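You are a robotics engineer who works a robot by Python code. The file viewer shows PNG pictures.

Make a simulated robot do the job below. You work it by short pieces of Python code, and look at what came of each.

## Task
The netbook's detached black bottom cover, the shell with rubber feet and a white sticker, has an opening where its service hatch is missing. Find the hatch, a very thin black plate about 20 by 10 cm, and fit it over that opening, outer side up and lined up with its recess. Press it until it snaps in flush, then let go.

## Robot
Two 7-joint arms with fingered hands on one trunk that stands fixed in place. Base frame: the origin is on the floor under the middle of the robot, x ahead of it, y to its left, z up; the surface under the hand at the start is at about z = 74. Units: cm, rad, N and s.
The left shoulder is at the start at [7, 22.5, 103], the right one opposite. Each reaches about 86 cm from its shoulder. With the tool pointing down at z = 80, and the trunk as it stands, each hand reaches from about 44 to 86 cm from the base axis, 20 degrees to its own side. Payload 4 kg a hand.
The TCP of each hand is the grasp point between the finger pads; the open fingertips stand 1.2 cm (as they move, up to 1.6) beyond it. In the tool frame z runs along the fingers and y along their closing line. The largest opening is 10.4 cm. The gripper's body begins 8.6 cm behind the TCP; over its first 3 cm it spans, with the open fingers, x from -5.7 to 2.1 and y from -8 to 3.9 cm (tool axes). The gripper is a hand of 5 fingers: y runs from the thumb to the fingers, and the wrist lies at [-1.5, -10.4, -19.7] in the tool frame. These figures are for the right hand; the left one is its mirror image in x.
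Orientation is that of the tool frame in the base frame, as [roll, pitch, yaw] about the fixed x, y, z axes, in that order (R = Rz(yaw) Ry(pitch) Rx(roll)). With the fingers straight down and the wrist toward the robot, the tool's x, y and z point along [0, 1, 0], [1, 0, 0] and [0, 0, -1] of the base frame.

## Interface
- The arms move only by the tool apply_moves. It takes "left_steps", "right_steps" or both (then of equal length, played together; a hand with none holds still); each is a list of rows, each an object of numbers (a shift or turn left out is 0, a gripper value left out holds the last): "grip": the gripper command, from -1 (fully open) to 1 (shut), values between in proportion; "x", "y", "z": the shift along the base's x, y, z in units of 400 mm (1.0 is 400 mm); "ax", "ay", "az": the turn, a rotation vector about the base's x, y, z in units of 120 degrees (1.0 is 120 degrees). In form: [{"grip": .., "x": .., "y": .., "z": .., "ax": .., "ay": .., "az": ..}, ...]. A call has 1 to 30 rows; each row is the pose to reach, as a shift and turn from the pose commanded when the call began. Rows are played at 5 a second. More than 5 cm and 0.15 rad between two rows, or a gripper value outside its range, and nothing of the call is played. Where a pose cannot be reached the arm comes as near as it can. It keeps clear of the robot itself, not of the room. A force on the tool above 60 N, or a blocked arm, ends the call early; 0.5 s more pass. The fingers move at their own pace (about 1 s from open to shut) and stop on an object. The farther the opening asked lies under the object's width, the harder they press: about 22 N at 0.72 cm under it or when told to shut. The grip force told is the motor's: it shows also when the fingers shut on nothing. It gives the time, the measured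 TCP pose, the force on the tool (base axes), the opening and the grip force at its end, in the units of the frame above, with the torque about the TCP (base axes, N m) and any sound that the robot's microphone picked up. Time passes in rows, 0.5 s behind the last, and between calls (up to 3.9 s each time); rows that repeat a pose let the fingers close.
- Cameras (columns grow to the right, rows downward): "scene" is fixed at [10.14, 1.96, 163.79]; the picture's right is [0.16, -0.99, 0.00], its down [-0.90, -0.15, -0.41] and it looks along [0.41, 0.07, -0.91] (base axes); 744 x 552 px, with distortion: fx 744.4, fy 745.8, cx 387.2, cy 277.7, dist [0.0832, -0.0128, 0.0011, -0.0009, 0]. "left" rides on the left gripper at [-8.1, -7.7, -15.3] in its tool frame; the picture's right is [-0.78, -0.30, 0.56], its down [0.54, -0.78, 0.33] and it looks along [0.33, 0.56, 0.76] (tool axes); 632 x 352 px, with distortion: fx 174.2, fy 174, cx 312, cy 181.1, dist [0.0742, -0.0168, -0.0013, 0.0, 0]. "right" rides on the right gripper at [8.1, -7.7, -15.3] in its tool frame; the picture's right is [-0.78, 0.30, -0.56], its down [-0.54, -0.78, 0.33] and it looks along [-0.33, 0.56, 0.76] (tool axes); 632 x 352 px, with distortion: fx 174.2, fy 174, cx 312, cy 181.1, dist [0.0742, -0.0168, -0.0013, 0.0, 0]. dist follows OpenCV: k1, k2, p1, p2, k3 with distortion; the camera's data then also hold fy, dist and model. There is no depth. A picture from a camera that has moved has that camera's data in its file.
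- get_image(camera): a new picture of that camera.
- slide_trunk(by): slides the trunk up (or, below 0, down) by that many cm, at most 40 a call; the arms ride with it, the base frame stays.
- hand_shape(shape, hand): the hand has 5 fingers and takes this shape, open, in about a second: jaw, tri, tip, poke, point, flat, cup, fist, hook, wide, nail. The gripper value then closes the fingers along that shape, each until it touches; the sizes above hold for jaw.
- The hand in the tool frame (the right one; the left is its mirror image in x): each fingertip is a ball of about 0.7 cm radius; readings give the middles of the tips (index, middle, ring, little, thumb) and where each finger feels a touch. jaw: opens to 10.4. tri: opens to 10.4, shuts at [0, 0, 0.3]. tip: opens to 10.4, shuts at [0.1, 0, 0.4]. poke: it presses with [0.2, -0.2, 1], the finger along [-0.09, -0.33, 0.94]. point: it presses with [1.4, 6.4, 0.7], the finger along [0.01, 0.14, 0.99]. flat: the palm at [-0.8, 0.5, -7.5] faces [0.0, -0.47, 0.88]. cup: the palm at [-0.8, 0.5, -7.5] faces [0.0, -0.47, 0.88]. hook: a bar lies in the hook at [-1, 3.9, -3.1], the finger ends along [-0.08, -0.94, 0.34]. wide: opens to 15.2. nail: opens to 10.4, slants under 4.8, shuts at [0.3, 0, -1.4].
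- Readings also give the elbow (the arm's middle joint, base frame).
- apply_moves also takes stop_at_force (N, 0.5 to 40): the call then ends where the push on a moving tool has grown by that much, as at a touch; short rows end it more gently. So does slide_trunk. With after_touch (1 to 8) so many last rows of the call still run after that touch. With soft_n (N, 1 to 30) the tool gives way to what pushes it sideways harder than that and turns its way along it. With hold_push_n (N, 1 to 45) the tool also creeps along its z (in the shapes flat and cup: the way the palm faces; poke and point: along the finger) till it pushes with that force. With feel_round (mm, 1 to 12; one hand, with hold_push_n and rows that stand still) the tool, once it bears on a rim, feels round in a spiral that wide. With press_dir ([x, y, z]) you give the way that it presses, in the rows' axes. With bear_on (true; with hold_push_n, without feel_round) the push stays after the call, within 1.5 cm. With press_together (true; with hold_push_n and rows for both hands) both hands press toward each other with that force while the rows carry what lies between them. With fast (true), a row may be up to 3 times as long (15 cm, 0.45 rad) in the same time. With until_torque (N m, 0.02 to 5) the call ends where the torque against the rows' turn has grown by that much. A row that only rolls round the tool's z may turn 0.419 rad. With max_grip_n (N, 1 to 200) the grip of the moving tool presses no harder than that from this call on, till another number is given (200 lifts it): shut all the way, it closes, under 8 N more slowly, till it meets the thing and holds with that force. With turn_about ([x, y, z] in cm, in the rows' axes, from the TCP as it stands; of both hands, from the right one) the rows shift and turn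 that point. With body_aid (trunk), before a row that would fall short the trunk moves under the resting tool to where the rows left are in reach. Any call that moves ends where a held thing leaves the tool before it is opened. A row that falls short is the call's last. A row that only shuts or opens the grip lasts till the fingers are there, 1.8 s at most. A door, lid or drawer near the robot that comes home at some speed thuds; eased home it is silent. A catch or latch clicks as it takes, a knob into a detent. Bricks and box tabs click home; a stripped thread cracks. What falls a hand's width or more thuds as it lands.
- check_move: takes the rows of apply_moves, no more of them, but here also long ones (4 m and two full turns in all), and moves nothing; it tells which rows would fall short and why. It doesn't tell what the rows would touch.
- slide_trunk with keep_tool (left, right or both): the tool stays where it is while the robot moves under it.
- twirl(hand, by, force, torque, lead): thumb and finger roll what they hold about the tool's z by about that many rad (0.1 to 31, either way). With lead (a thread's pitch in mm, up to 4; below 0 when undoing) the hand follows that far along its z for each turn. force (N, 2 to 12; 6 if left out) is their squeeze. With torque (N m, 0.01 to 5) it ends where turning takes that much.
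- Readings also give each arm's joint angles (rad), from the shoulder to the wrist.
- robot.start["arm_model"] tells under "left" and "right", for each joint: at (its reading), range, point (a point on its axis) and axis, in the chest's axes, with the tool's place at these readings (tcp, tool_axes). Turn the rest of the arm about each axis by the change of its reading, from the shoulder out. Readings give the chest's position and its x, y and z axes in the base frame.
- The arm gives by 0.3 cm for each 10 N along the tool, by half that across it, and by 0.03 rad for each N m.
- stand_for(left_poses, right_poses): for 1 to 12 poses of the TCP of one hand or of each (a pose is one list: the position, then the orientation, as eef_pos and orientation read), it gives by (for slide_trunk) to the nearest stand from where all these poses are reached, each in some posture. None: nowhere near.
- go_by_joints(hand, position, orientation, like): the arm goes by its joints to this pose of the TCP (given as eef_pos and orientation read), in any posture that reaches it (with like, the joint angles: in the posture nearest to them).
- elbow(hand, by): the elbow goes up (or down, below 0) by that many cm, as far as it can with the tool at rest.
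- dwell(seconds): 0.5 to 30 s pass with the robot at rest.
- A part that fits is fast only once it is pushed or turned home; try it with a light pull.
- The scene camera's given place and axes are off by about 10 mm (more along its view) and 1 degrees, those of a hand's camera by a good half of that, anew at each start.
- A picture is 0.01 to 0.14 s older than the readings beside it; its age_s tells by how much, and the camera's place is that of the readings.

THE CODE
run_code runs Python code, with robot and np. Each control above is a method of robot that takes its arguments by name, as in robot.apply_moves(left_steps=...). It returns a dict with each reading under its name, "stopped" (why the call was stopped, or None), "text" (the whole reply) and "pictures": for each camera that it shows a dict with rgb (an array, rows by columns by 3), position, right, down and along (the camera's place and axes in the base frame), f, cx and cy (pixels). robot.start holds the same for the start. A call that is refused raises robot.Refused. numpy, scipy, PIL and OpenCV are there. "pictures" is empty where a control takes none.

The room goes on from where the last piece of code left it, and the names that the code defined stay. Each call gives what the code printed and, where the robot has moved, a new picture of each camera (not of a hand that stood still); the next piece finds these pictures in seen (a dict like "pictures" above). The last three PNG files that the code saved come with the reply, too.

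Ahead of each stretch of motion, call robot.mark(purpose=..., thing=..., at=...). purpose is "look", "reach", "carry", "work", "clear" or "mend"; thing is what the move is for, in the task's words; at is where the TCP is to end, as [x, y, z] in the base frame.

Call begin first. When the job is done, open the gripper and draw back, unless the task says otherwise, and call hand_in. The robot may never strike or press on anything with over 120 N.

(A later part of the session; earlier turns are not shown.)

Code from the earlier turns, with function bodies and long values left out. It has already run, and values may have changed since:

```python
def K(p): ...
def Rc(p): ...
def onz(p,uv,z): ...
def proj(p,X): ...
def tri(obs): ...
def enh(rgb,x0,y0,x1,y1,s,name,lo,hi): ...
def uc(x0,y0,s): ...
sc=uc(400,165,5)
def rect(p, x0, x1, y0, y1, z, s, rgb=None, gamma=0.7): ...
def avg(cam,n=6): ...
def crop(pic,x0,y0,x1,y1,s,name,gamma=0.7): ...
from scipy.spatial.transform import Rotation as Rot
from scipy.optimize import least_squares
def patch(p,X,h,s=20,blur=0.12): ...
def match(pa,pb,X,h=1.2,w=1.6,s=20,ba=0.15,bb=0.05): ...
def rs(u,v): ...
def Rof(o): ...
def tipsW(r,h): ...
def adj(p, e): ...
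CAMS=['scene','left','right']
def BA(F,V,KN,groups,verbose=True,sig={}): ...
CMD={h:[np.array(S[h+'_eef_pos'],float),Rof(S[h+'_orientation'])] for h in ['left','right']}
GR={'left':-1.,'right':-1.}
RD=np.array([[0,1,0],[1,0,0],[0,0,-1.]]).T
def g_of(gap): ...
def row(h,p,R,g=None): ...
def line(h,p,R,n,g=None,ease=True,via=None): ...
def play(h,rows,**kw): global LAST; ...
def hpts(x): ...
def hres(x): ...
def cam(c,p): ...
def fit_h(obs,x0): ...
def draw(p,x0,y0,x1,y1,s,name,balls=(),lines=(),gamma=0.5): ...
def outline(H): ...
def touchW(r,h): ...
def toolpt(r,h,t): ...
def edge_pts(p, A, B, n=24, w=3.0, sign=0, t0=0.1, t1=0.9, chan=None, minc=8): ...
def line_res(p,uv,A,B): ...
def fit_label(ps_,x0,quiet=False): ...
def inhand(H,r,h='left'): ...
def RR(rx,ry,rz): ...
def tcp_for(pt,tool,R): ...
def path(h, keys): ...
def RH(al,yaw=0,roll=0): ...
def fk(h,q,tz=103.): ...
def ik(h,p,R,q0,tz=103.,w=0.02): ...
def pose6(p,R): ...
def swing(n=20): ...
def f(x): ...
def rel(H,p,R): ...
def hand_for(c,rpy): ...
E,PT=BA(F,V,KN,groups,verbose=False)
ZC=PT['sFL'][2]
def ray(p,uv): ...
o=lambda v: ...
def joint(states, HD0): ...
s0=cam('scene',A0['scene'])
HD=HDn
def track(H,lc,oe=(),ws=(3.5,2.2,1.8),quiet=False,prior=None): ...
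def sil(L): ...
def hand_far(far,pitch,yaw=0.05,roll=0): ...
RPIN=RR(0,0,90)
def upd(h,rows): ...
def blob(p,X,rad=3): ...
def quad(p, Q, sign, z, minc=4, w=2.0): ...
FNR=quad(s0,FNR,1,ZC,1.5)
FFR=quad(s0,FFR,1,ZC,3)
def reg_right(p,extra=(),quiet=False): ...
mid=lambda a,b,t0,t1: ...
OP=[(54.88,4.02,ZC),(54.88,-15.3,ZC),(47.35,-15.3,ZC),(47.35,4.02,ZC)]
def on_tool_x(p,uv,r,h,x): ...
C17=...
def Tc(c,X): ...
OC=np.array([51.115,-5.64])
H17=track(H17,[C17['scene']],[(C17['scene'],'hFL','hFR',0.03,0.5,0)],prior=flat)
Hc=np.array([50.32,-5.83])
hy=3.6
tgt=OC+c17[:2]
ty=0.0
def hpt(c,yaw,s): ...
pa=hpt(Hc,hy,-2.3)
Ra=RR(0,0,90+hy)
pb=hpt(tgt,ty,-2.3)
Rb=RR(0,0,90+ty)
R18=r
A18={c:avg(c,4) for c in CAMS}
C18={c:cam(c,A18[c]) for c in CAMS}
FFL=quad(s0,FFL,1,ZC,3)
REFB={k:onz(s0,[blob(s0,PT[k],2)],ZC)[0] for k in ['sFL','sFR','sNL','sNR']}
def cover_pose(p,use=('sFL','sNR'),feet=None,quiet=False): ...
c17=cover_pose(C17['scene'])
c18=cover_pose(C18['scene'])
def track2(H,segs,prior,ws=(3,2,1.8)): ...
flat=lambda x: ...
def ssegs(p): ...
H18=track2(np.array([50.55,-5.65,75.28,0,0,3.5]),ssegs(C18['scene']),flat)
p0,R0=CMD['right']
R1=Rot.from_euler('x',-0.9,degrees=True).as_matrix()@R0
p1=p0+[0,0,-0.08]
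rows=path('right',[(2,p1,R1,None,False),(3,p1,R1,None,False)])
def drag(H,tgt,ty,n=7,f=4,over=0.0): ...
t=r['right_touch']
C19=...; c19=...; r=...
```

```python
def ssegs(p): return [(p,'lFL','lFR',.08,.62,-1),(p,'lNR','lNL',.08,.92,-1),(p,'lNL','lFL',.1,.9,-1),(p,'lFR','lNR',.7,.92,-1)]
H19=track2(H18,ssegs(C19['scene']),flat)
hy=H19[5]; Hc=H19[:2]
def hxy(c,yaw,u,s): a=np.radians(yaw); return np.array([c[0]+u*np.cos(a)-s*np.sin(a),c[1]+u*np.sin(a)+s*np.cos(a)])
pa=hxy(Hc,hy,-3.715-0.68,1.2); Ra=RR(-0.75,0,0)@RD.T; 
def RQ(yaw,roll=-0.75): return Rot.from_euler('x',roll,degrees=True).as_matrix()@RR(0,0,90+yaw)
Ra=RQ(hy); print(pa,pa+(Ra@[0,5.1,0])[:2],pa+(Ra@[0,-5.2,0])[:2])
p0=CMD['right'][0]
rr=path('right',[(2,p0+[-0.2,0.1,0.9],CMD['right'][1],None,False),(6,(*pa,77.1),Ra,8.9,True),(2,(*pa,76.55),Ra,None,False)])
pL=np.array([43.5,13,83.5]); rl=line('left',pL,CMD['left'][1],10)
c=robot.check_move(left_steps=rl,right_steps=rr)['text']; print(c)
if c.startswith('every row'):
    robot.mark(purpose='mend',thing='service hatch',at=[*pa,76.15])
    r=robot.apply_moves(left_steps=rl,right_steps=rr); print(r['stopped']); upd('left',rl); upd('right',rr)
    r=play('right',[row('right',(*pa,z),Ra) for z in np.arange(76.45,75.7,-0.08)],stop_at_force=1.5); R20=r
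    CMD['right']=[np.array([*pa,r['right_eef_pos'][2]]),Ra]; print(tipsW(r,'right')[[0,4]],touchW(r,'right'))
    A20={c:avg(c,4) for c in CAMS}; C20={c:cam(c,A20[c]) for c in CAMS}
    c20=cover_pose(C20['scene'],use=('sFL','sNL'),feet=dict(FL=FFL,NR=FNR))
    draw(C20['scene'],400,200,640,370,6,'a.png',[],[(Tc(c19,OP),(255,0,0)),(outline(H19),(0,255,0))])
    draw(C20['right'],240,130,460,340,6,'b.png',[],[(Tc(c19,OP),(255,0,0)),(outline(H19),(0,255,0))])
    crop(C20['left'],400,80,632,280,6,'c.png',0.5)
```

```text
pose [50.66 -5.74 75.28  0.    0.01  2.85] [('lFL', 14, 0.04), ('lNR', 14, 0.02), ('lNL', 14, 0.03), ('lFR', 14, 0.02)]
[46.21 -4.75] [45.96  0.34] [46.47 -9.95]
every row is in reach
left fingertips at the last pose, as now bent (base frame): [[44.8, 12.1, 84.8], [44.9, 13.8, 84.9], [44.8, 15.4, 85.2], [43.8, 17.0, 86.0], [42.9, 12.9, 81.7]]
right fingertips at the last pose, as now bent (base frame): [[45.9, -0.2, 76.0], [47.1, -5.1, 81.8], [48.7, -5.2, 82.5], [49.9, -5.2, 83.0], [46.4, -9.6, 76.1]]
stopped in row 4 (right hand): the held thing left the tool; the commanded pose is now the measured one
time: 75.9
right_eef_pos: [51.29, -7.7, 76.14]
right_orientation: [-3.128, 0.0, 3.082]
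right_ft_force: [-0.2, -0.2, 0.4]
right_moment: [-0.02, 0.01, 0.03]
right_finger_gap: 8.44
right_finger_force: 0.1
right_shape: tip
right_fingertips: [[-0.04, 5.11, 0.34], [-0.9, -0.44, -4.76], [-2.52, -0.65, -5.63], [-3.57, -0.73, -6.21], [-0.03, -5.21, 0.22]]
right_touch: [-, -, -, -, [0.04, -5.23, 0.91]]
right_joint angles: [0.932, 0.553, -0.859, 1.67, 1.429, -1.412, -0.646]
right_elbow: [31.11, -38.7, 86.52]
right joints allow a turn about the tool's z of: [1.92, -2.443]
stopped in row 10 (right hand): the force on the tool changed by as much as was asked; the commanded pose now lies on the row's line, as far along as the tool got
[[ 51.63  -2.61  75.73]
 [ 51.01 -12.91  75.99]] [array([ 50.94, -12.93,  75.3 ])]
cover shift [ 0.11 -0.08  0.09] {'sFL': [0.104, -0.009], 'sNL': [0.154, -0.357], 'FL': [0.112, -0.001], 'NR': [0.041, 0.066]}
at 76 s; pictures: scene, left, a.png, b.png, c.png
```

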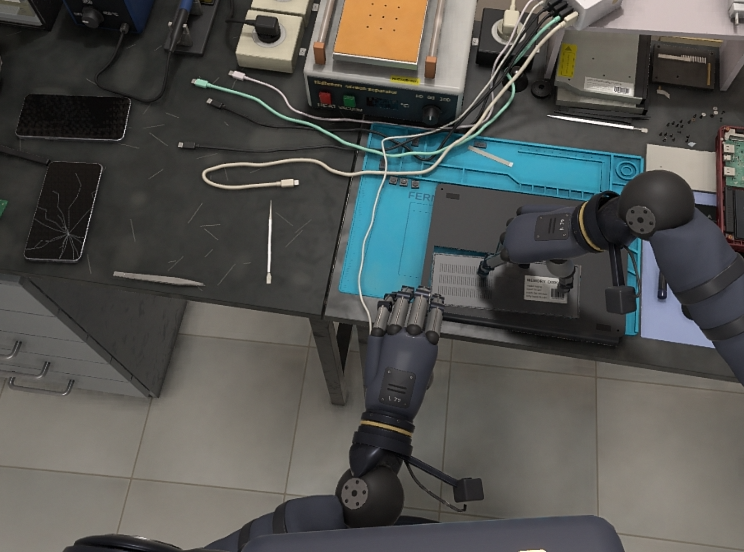

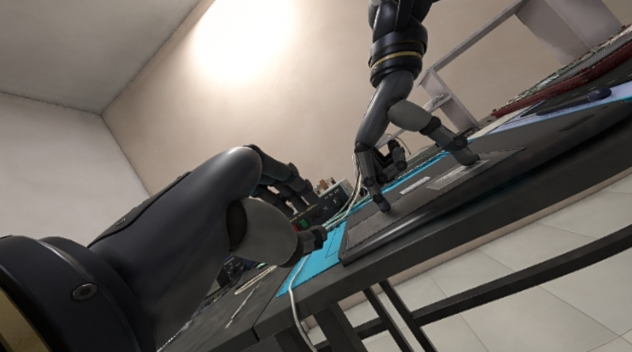

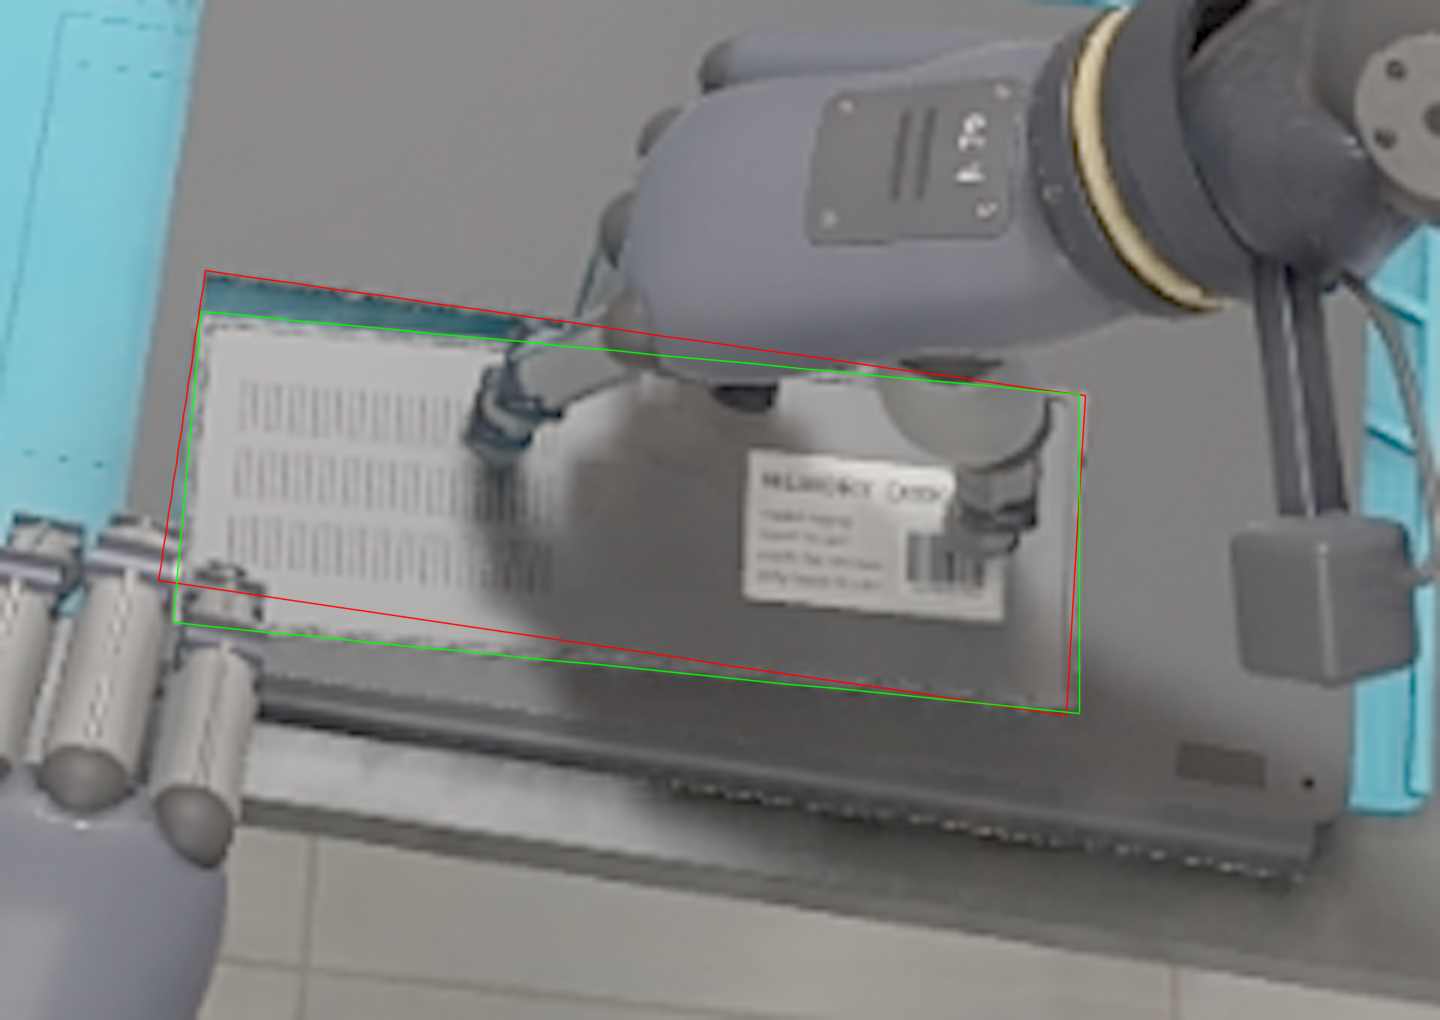

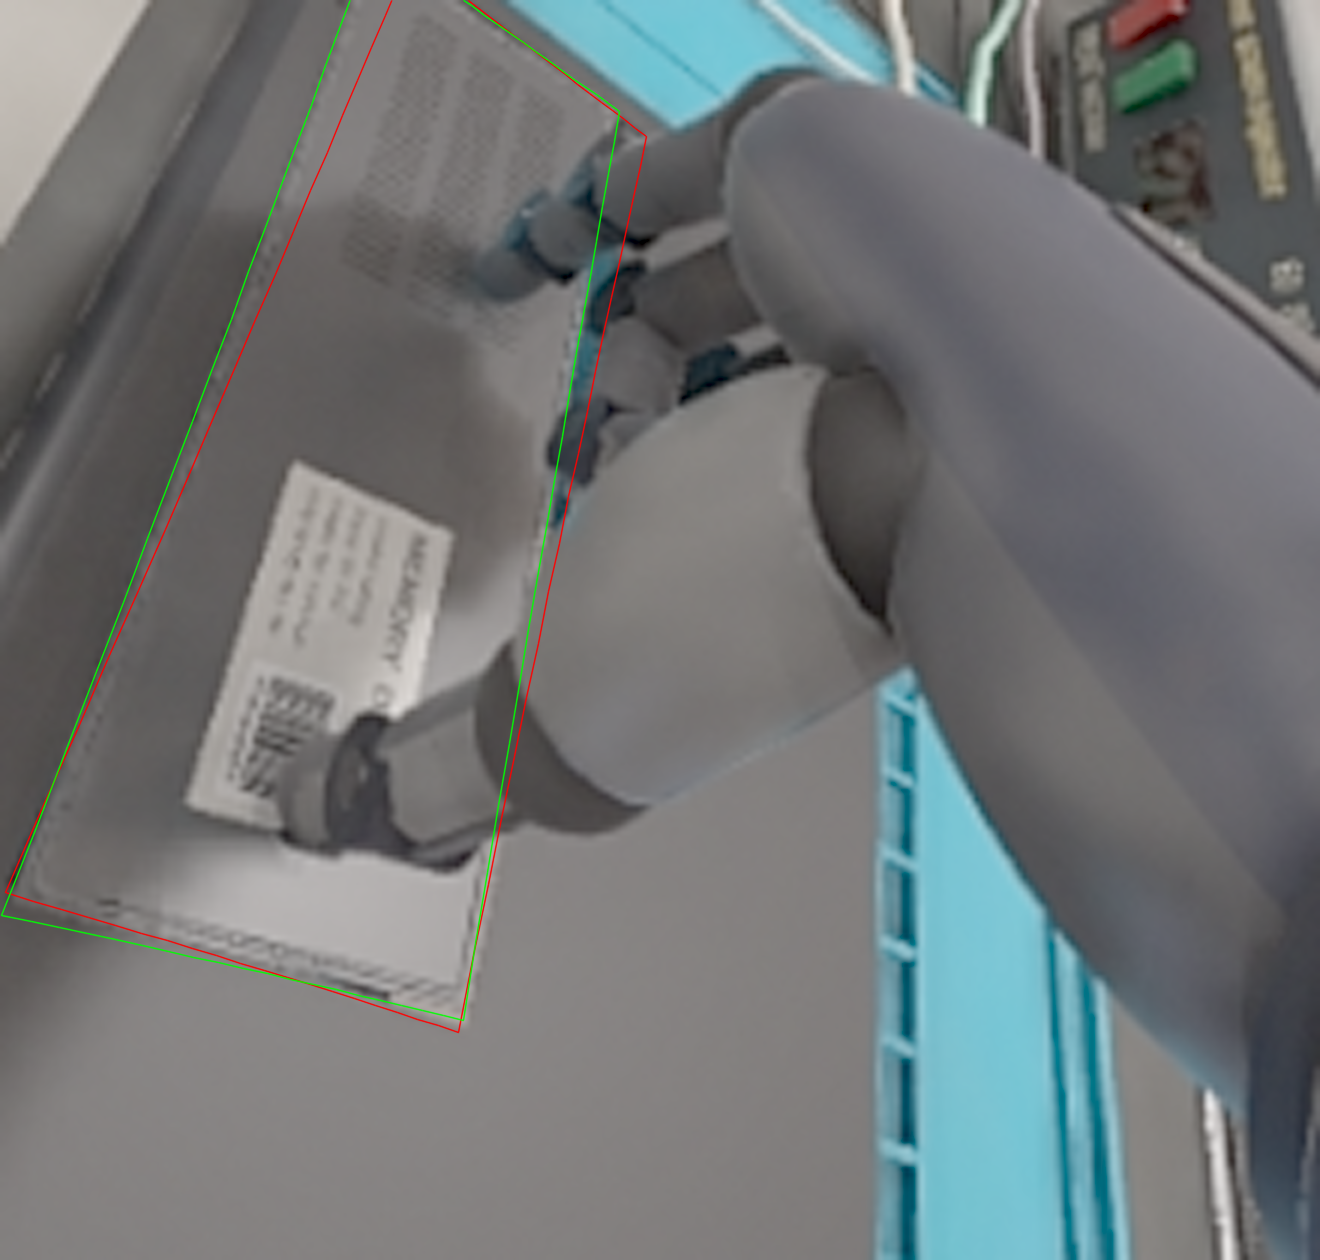

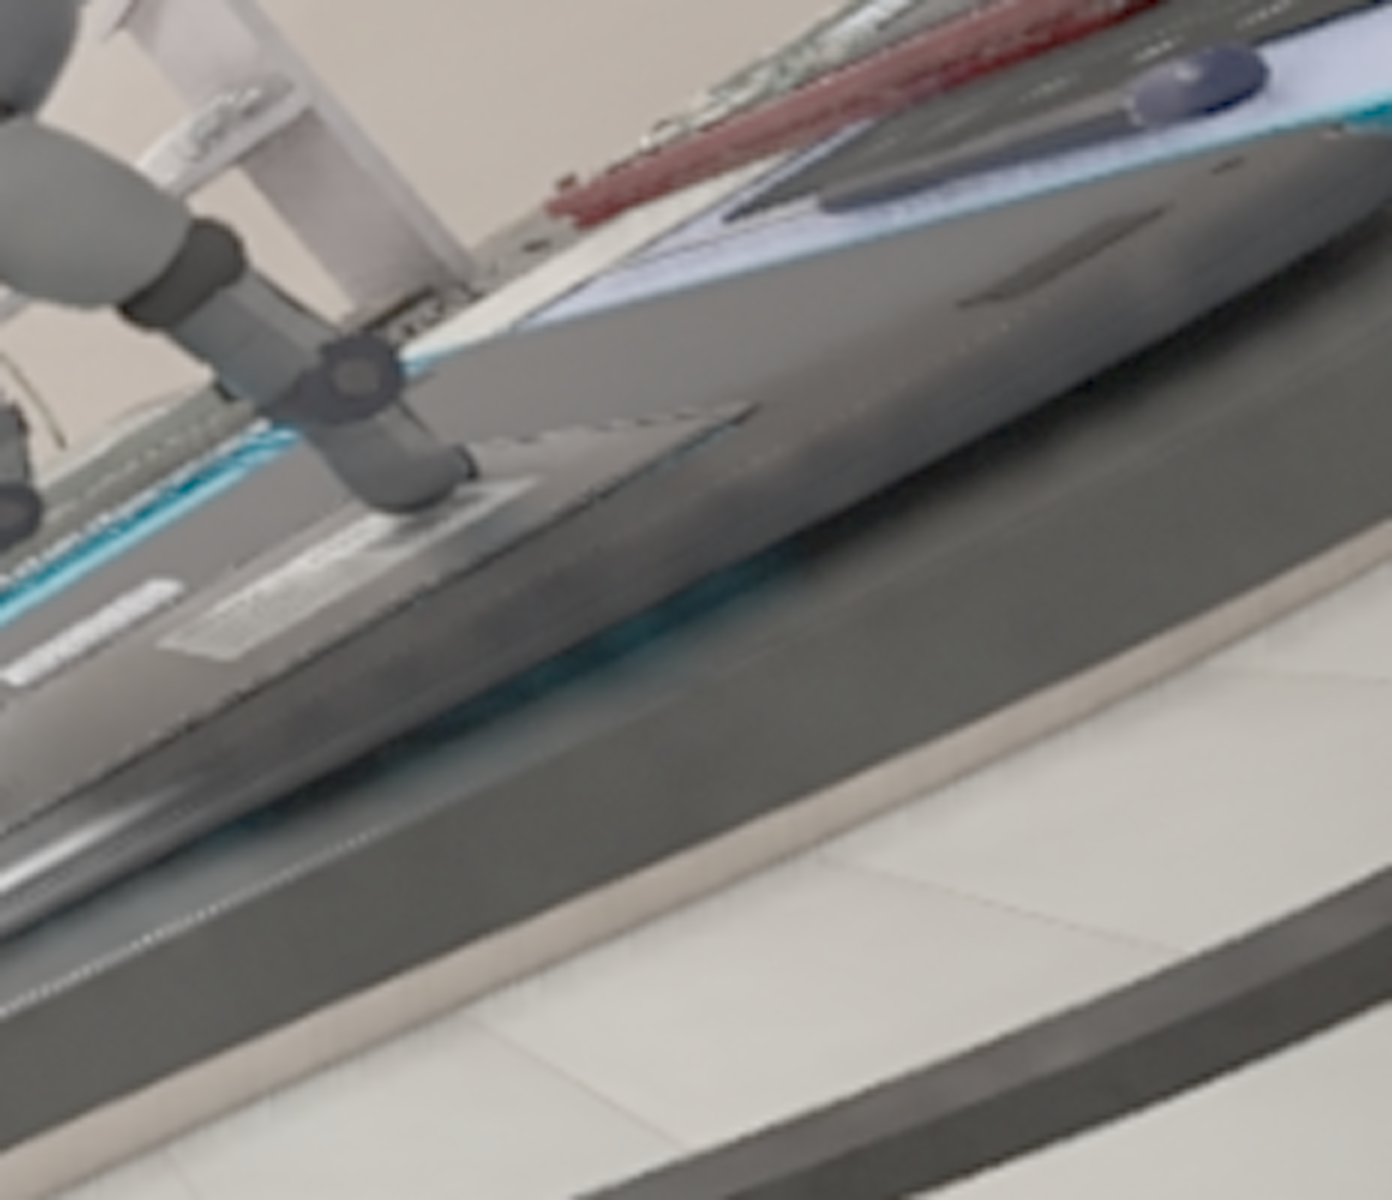

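```python
for h in ('left','right'): CMD[h]=[np.array(R20[h+'_eef_pos'],float),Rof(R20[h+'_orientation'])]
print(CMD['left'][0]); GR['right']=g_of(8.9)
hy=3.0
pa=hxy(Hc,hy,-3.715-0.66,0.4); Ra=RQ(hy,-0.6); print(pa,pa+(Ra@[0.1,5.86,0])[:2],pa+(Ra@[0,-5.93,0])[:2])
p0=CMD['right'][0]
rr=path('right',[(2,p0+[-0.2,0.1,0.9],CMD['right'][1],None,False),(6,(*pa,77.1),Ra,10.4,True),(2,(*pa,76.5),Ra,None,False)])
rl=line('left',pL,CMD['left'][1],10)
c=robot.check_move(left_steps=rl,right_steps=rr)['text']; print(c)
if c.startswith('every row'):
    robot.mark(purpose='mend',thing='service hatch',at=[*pa,76.05])
    r=robot.apply_moves(left_steps=rl,right_steps=rr); print(r['stopped'])
    if not r['stopped']:
        upd('left',rl); upd('right',rr)
        r=play('right',[row('right',(*pa,z),Ra) for z in np.arange(76.4,75.6,-0.08)],stop_at_force=1.5); R21=r
        CMD['right']=[np.array([*pa,r['right_eef_pos'][2]]),Ra]; print(tipsW(r,'right')[[0,4]],touchW(r,'right'))
        A21={c:avg(c,4) for c in CAMS}; C21={c:cam(c,A21[c]) for c in CAMS}
        draw(C21['scene'],400,200,640,370,6,'a.png',[],[(Tc(c19,OP),(255,0,0)),(outline(H19),(0,255,0))])
        draw(C21['right'],240,110,460,320,6,'b.png',[],[(Tc(c19,OP),(255,0,0)),(outline(H19),(0,255,0))])
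        crop(C21['left'],400,80,632,280,6,'c.png',0.5)
```

```text
[42.98  3.54 80.8 ]
[46.27 -5.56] [45.87  0.28] [ 46.58 -11.49]
every row is in reach
left fingertips at the last pose, as now bent (base frame): [[44.7, 12.3, 84.7], [44.8, 14.0, 84.8], [44.6, 15.6, 85.1], [43.7, 17.1, 85.9], [42.8, 13.1, 81.6]]
right fingertips at the last pose, as now bent (base frame): [[46.0, -0.5, 76.2], [47.2, -5.9, 81.3], [48.8, -6.1, 82.2], [49.9, -6.1, 82.8], [46.6, -10.8, 76.3]]
None
time: 81.4
right_eef_pos: [46.27, -5.66, 75.84]
right_orientation: [-3.13, 0.0, -3.087]
right_ft_force: [0.3, 0.5, 0.8]
right_moment: [-0.07, 0.01, 0.02]
right_finger_gap: 9.16
right_finger_force: 0.1
right_shape: tip
right_fingertips: [[0.03, 5.75, 0.29], [-0.9, -0.44, -4.76], [-2.52, -0.65, -5.63], [-3.57, -0.73, -6.21], [-0.01, -5.96, 0.14]]
right_touch: [-, -, -, -, [0.0, -5.99, 0.81]]
right_joint angles: [0.888, 0.559, -0.883, 1.819, 1.431, -1.422, -0.621]
right_elbow: [30.35, -38.94, 85.67]
right joints allow a turn about the tool's z of: [1.745, -2.618]
stopped in row 11 (right hand): the force on the tool changed by as much as was asked; the commanded pose now lies on the row's line, as far along as the tool got
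[[ 45.93   0.08  75.48]
 [ 46.61 -11.61  75.77]] [array([ 46.6 , -11.65,  75.1 ])]
at 82 s; pictures: scene, right, left, a.png, b.png, c.png
```

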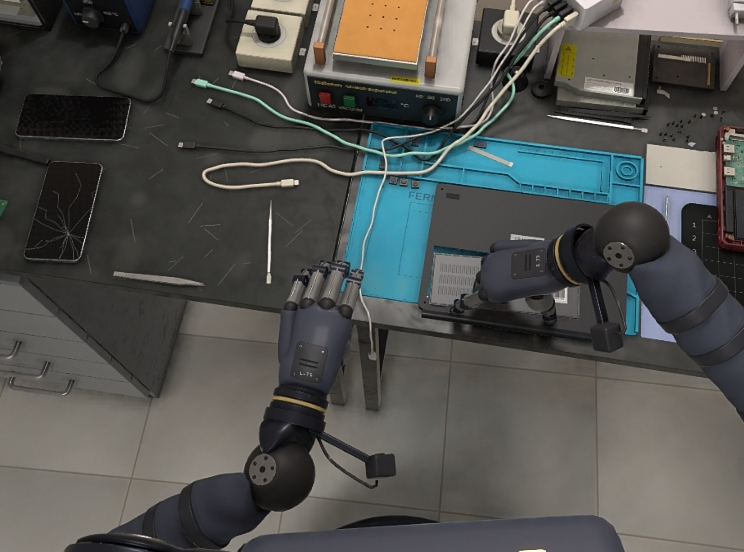

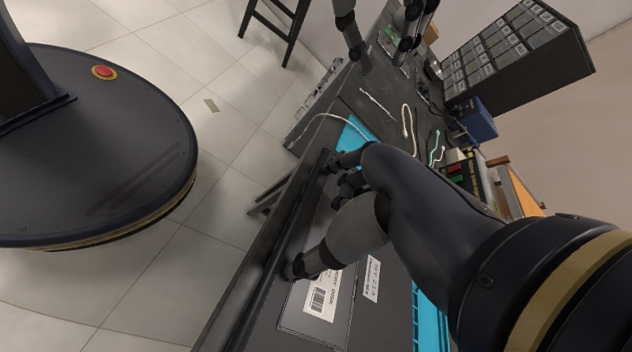

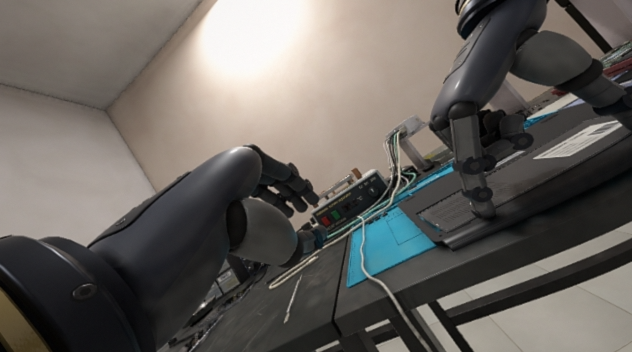

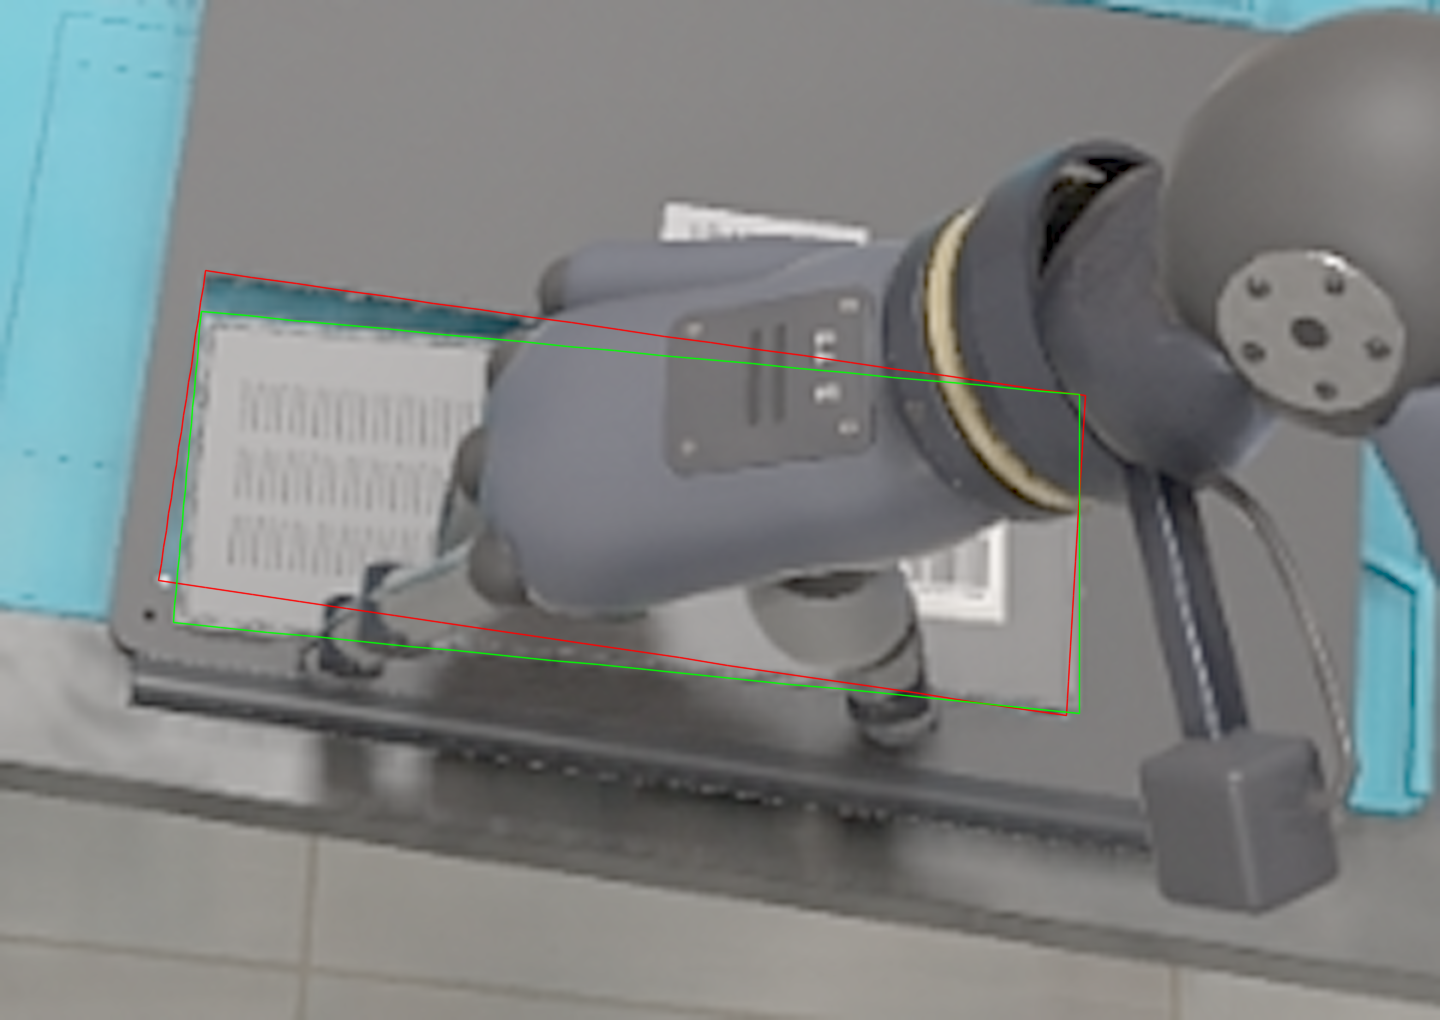

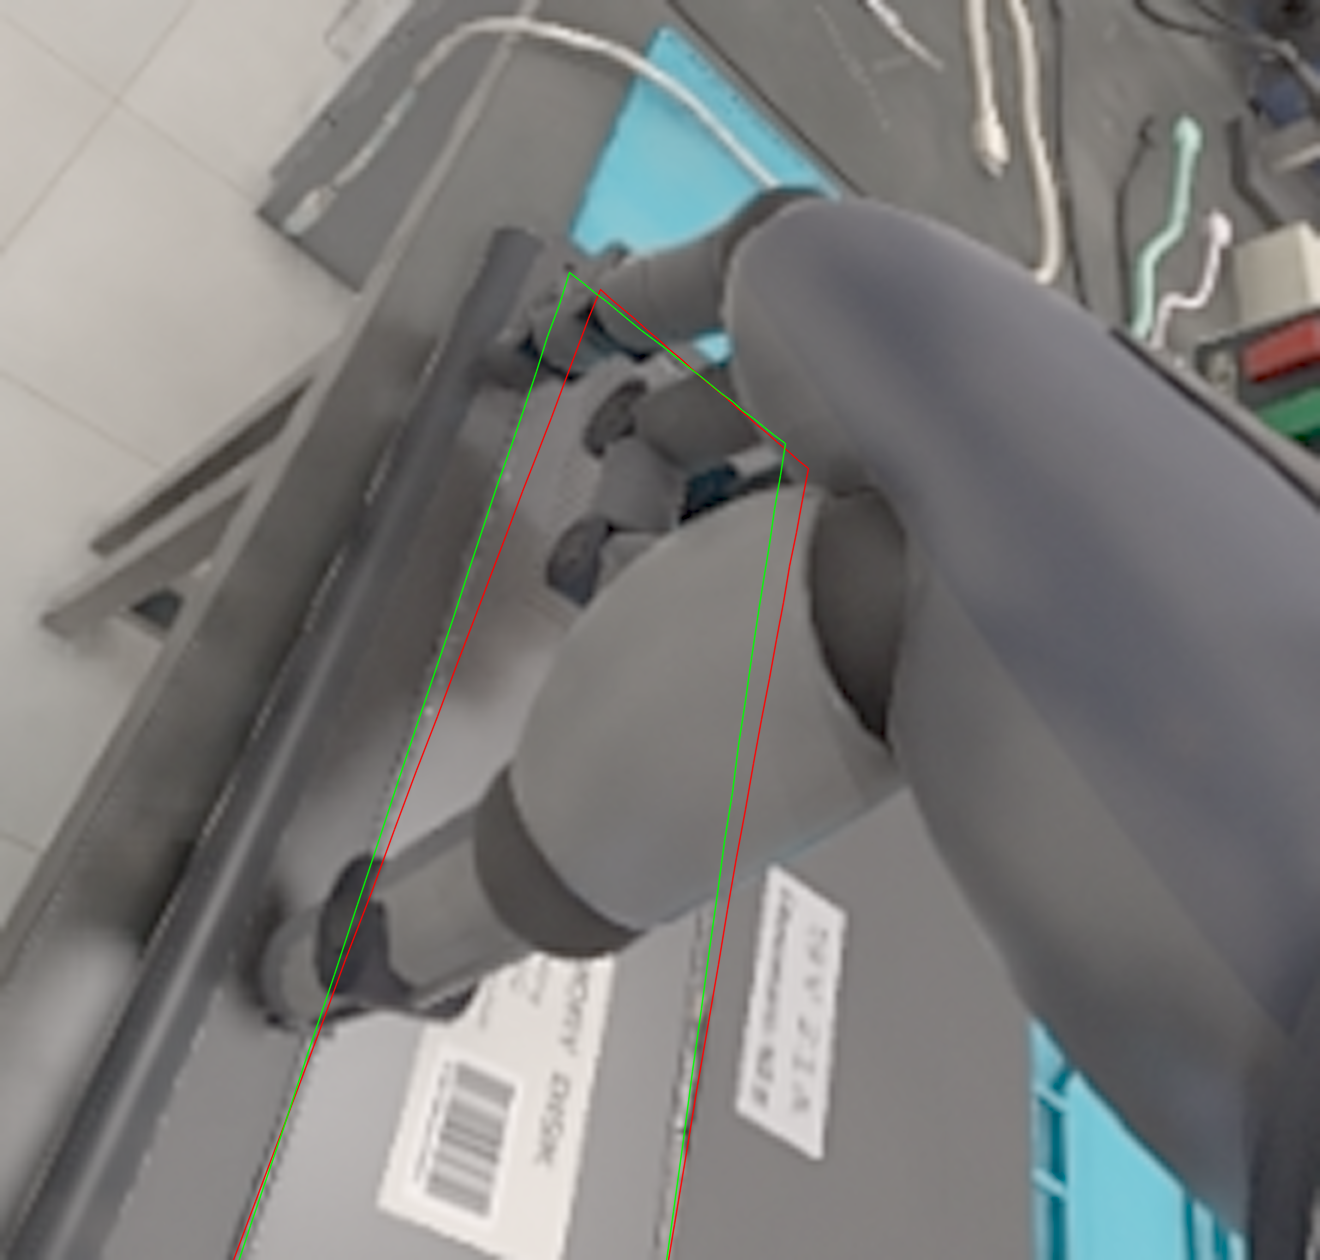

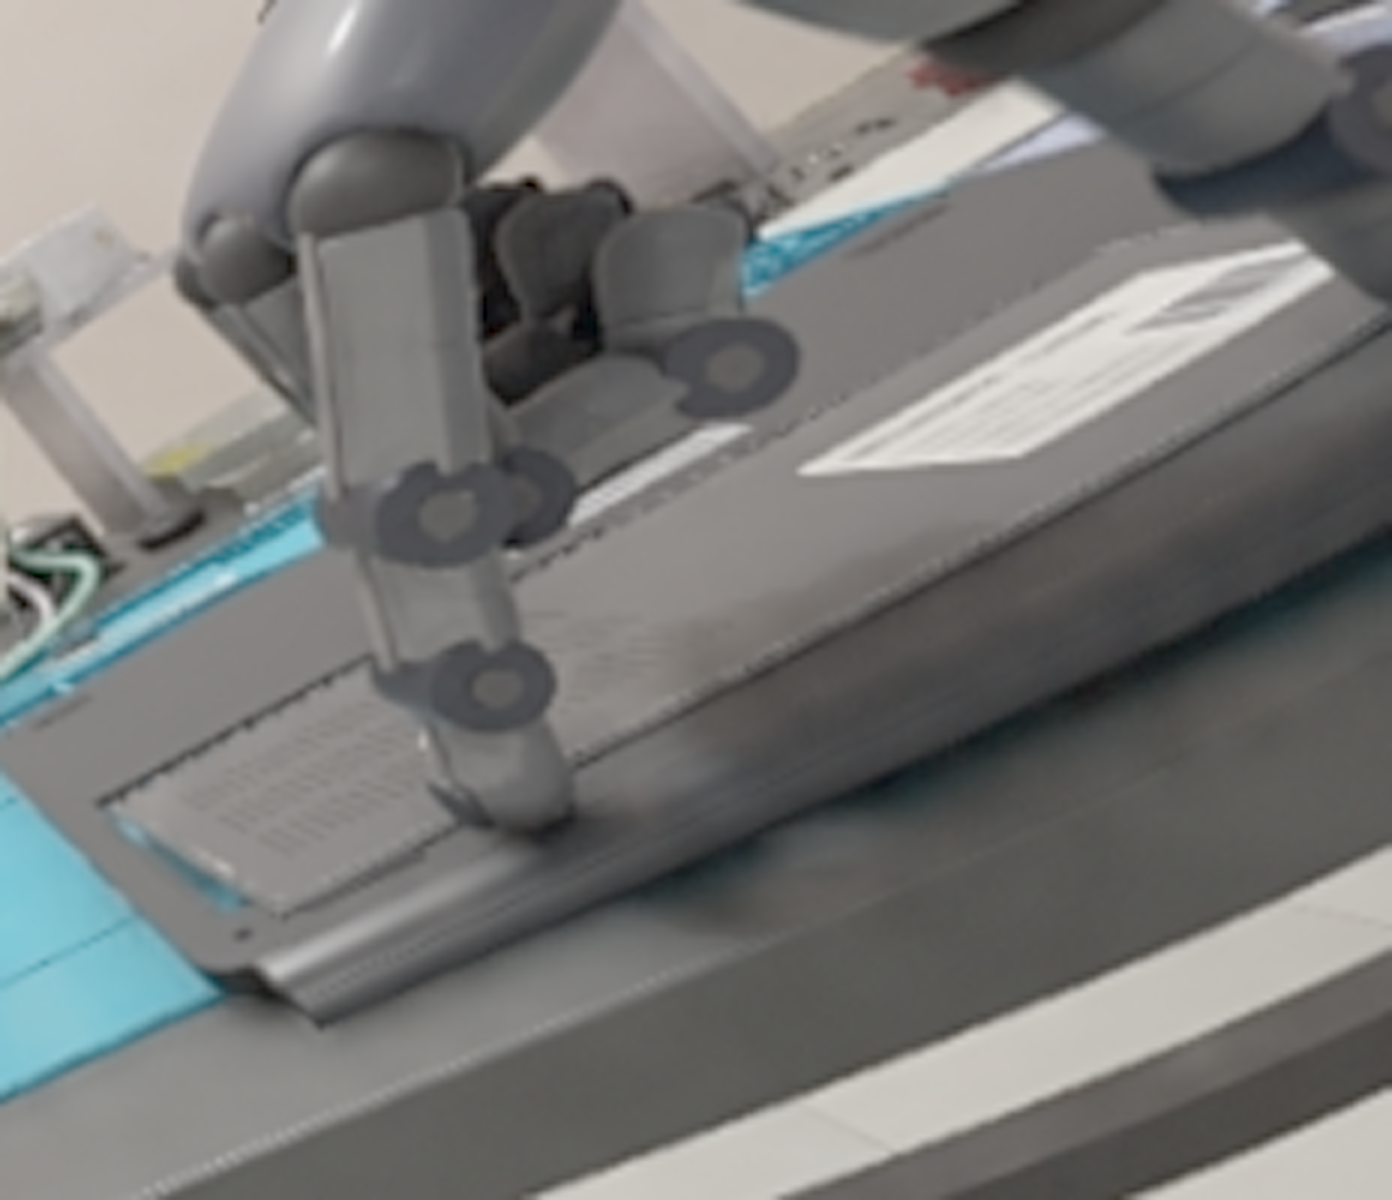

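```python
z=CMD['right'][0][2]; pb=np.array([47.0,-5.25,z+0.03]); Rb=RQ(-0.5,-0.6)
robot.mark(purpose='work',thing='service hatch',at=pb.tolist())
r=play('right',line('right',pb,Rb,9),stop_at_force=4); R22=r; print(tipsW(r,'right')[[0,4]],touchW(r,'right'))
A22={c:avg(c,4) for c in CAMS}; C22={c:cam(c,A22[c]) for c in CAMS}
c22=cover_pose(C22['scene'],use=('sFL','sNL'),feet=dict(FL=FFL,FR=FFR))
draw(C22['scene'],400,200,640,370,6,'a.png',[],[(Tc(c22,OP),(255,0,0))])
crop(C22['right'],240,130,440,352,6,'b.png',0.5)
crop(C22['left'],400,90,632,270,6,'c.png',0.5)
```

```text
time: 84.9
right_eef_pos: [47.17, -5.23, 75.84]
right_orientation: [-3.125, 0.001, 3.136]
right_ft_force: [0.7, 0.0, 3.4]
right_moment: [-0.13, 0.0, 0.03]
right_finger_gap: 8.7
right_finger_force: 0.1
right_shape: tip
right_fingertips: [[0.03, 5.75, 0.29], [-0.9, -0.44, -4.76], [-2.52, -0.65, -5.63], [-3.57, -0.73, -6.21], [0.04, -5.67, 0.08]]
right_touch: [[-0.2, 5.76, 0.78], -, -, -, [-0.52, -6.19, 0.81]]
right_joint angles: [0.895, 0.548, -0.885, 1.808, 1.398, -1.41, -0.567]
right_elbow: [30.49, -38.62, 85.5]
right joints allow a turn about the tool's z of: [1.745, -2.793]
heard: snap
[[ 47.17   0.51  75.45]
 [ 47.1  -10.9   75.85]] [array([47.4 ,  0.52, 74.96]), array([ 47.66, -11.44,  75.13])]
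code43:18: RuntimeWarning: Mean of empty slice.
  X=onz(p,edge_pts(p,Q[i],Q[(i+1)%4],n=10,w=w,sign=sign,t0=.25,t1=.75,minc=minc),z); Ls.append(X.mean(0))
numpy/_core/_methods.py:136: RuntimeWarning: invalid value encountered in divide
  ret = um.true_divide(
cover shift [nan nan nan] {'sFL': [0.339, -0.004], 'sNL': [0.208, 0.105], 'FL': [0.33, 0.008], 'FR': [nan, nan]}
code17:17: RuntimeWarning: invalid value encountered in cast
  cv2.polylines(im,[f(Q).round().astype(np.int32)],True,col,1,cv2.LINE_AA)
at 86 s; pictures: scene, right, a.png, b.png, c.png
```

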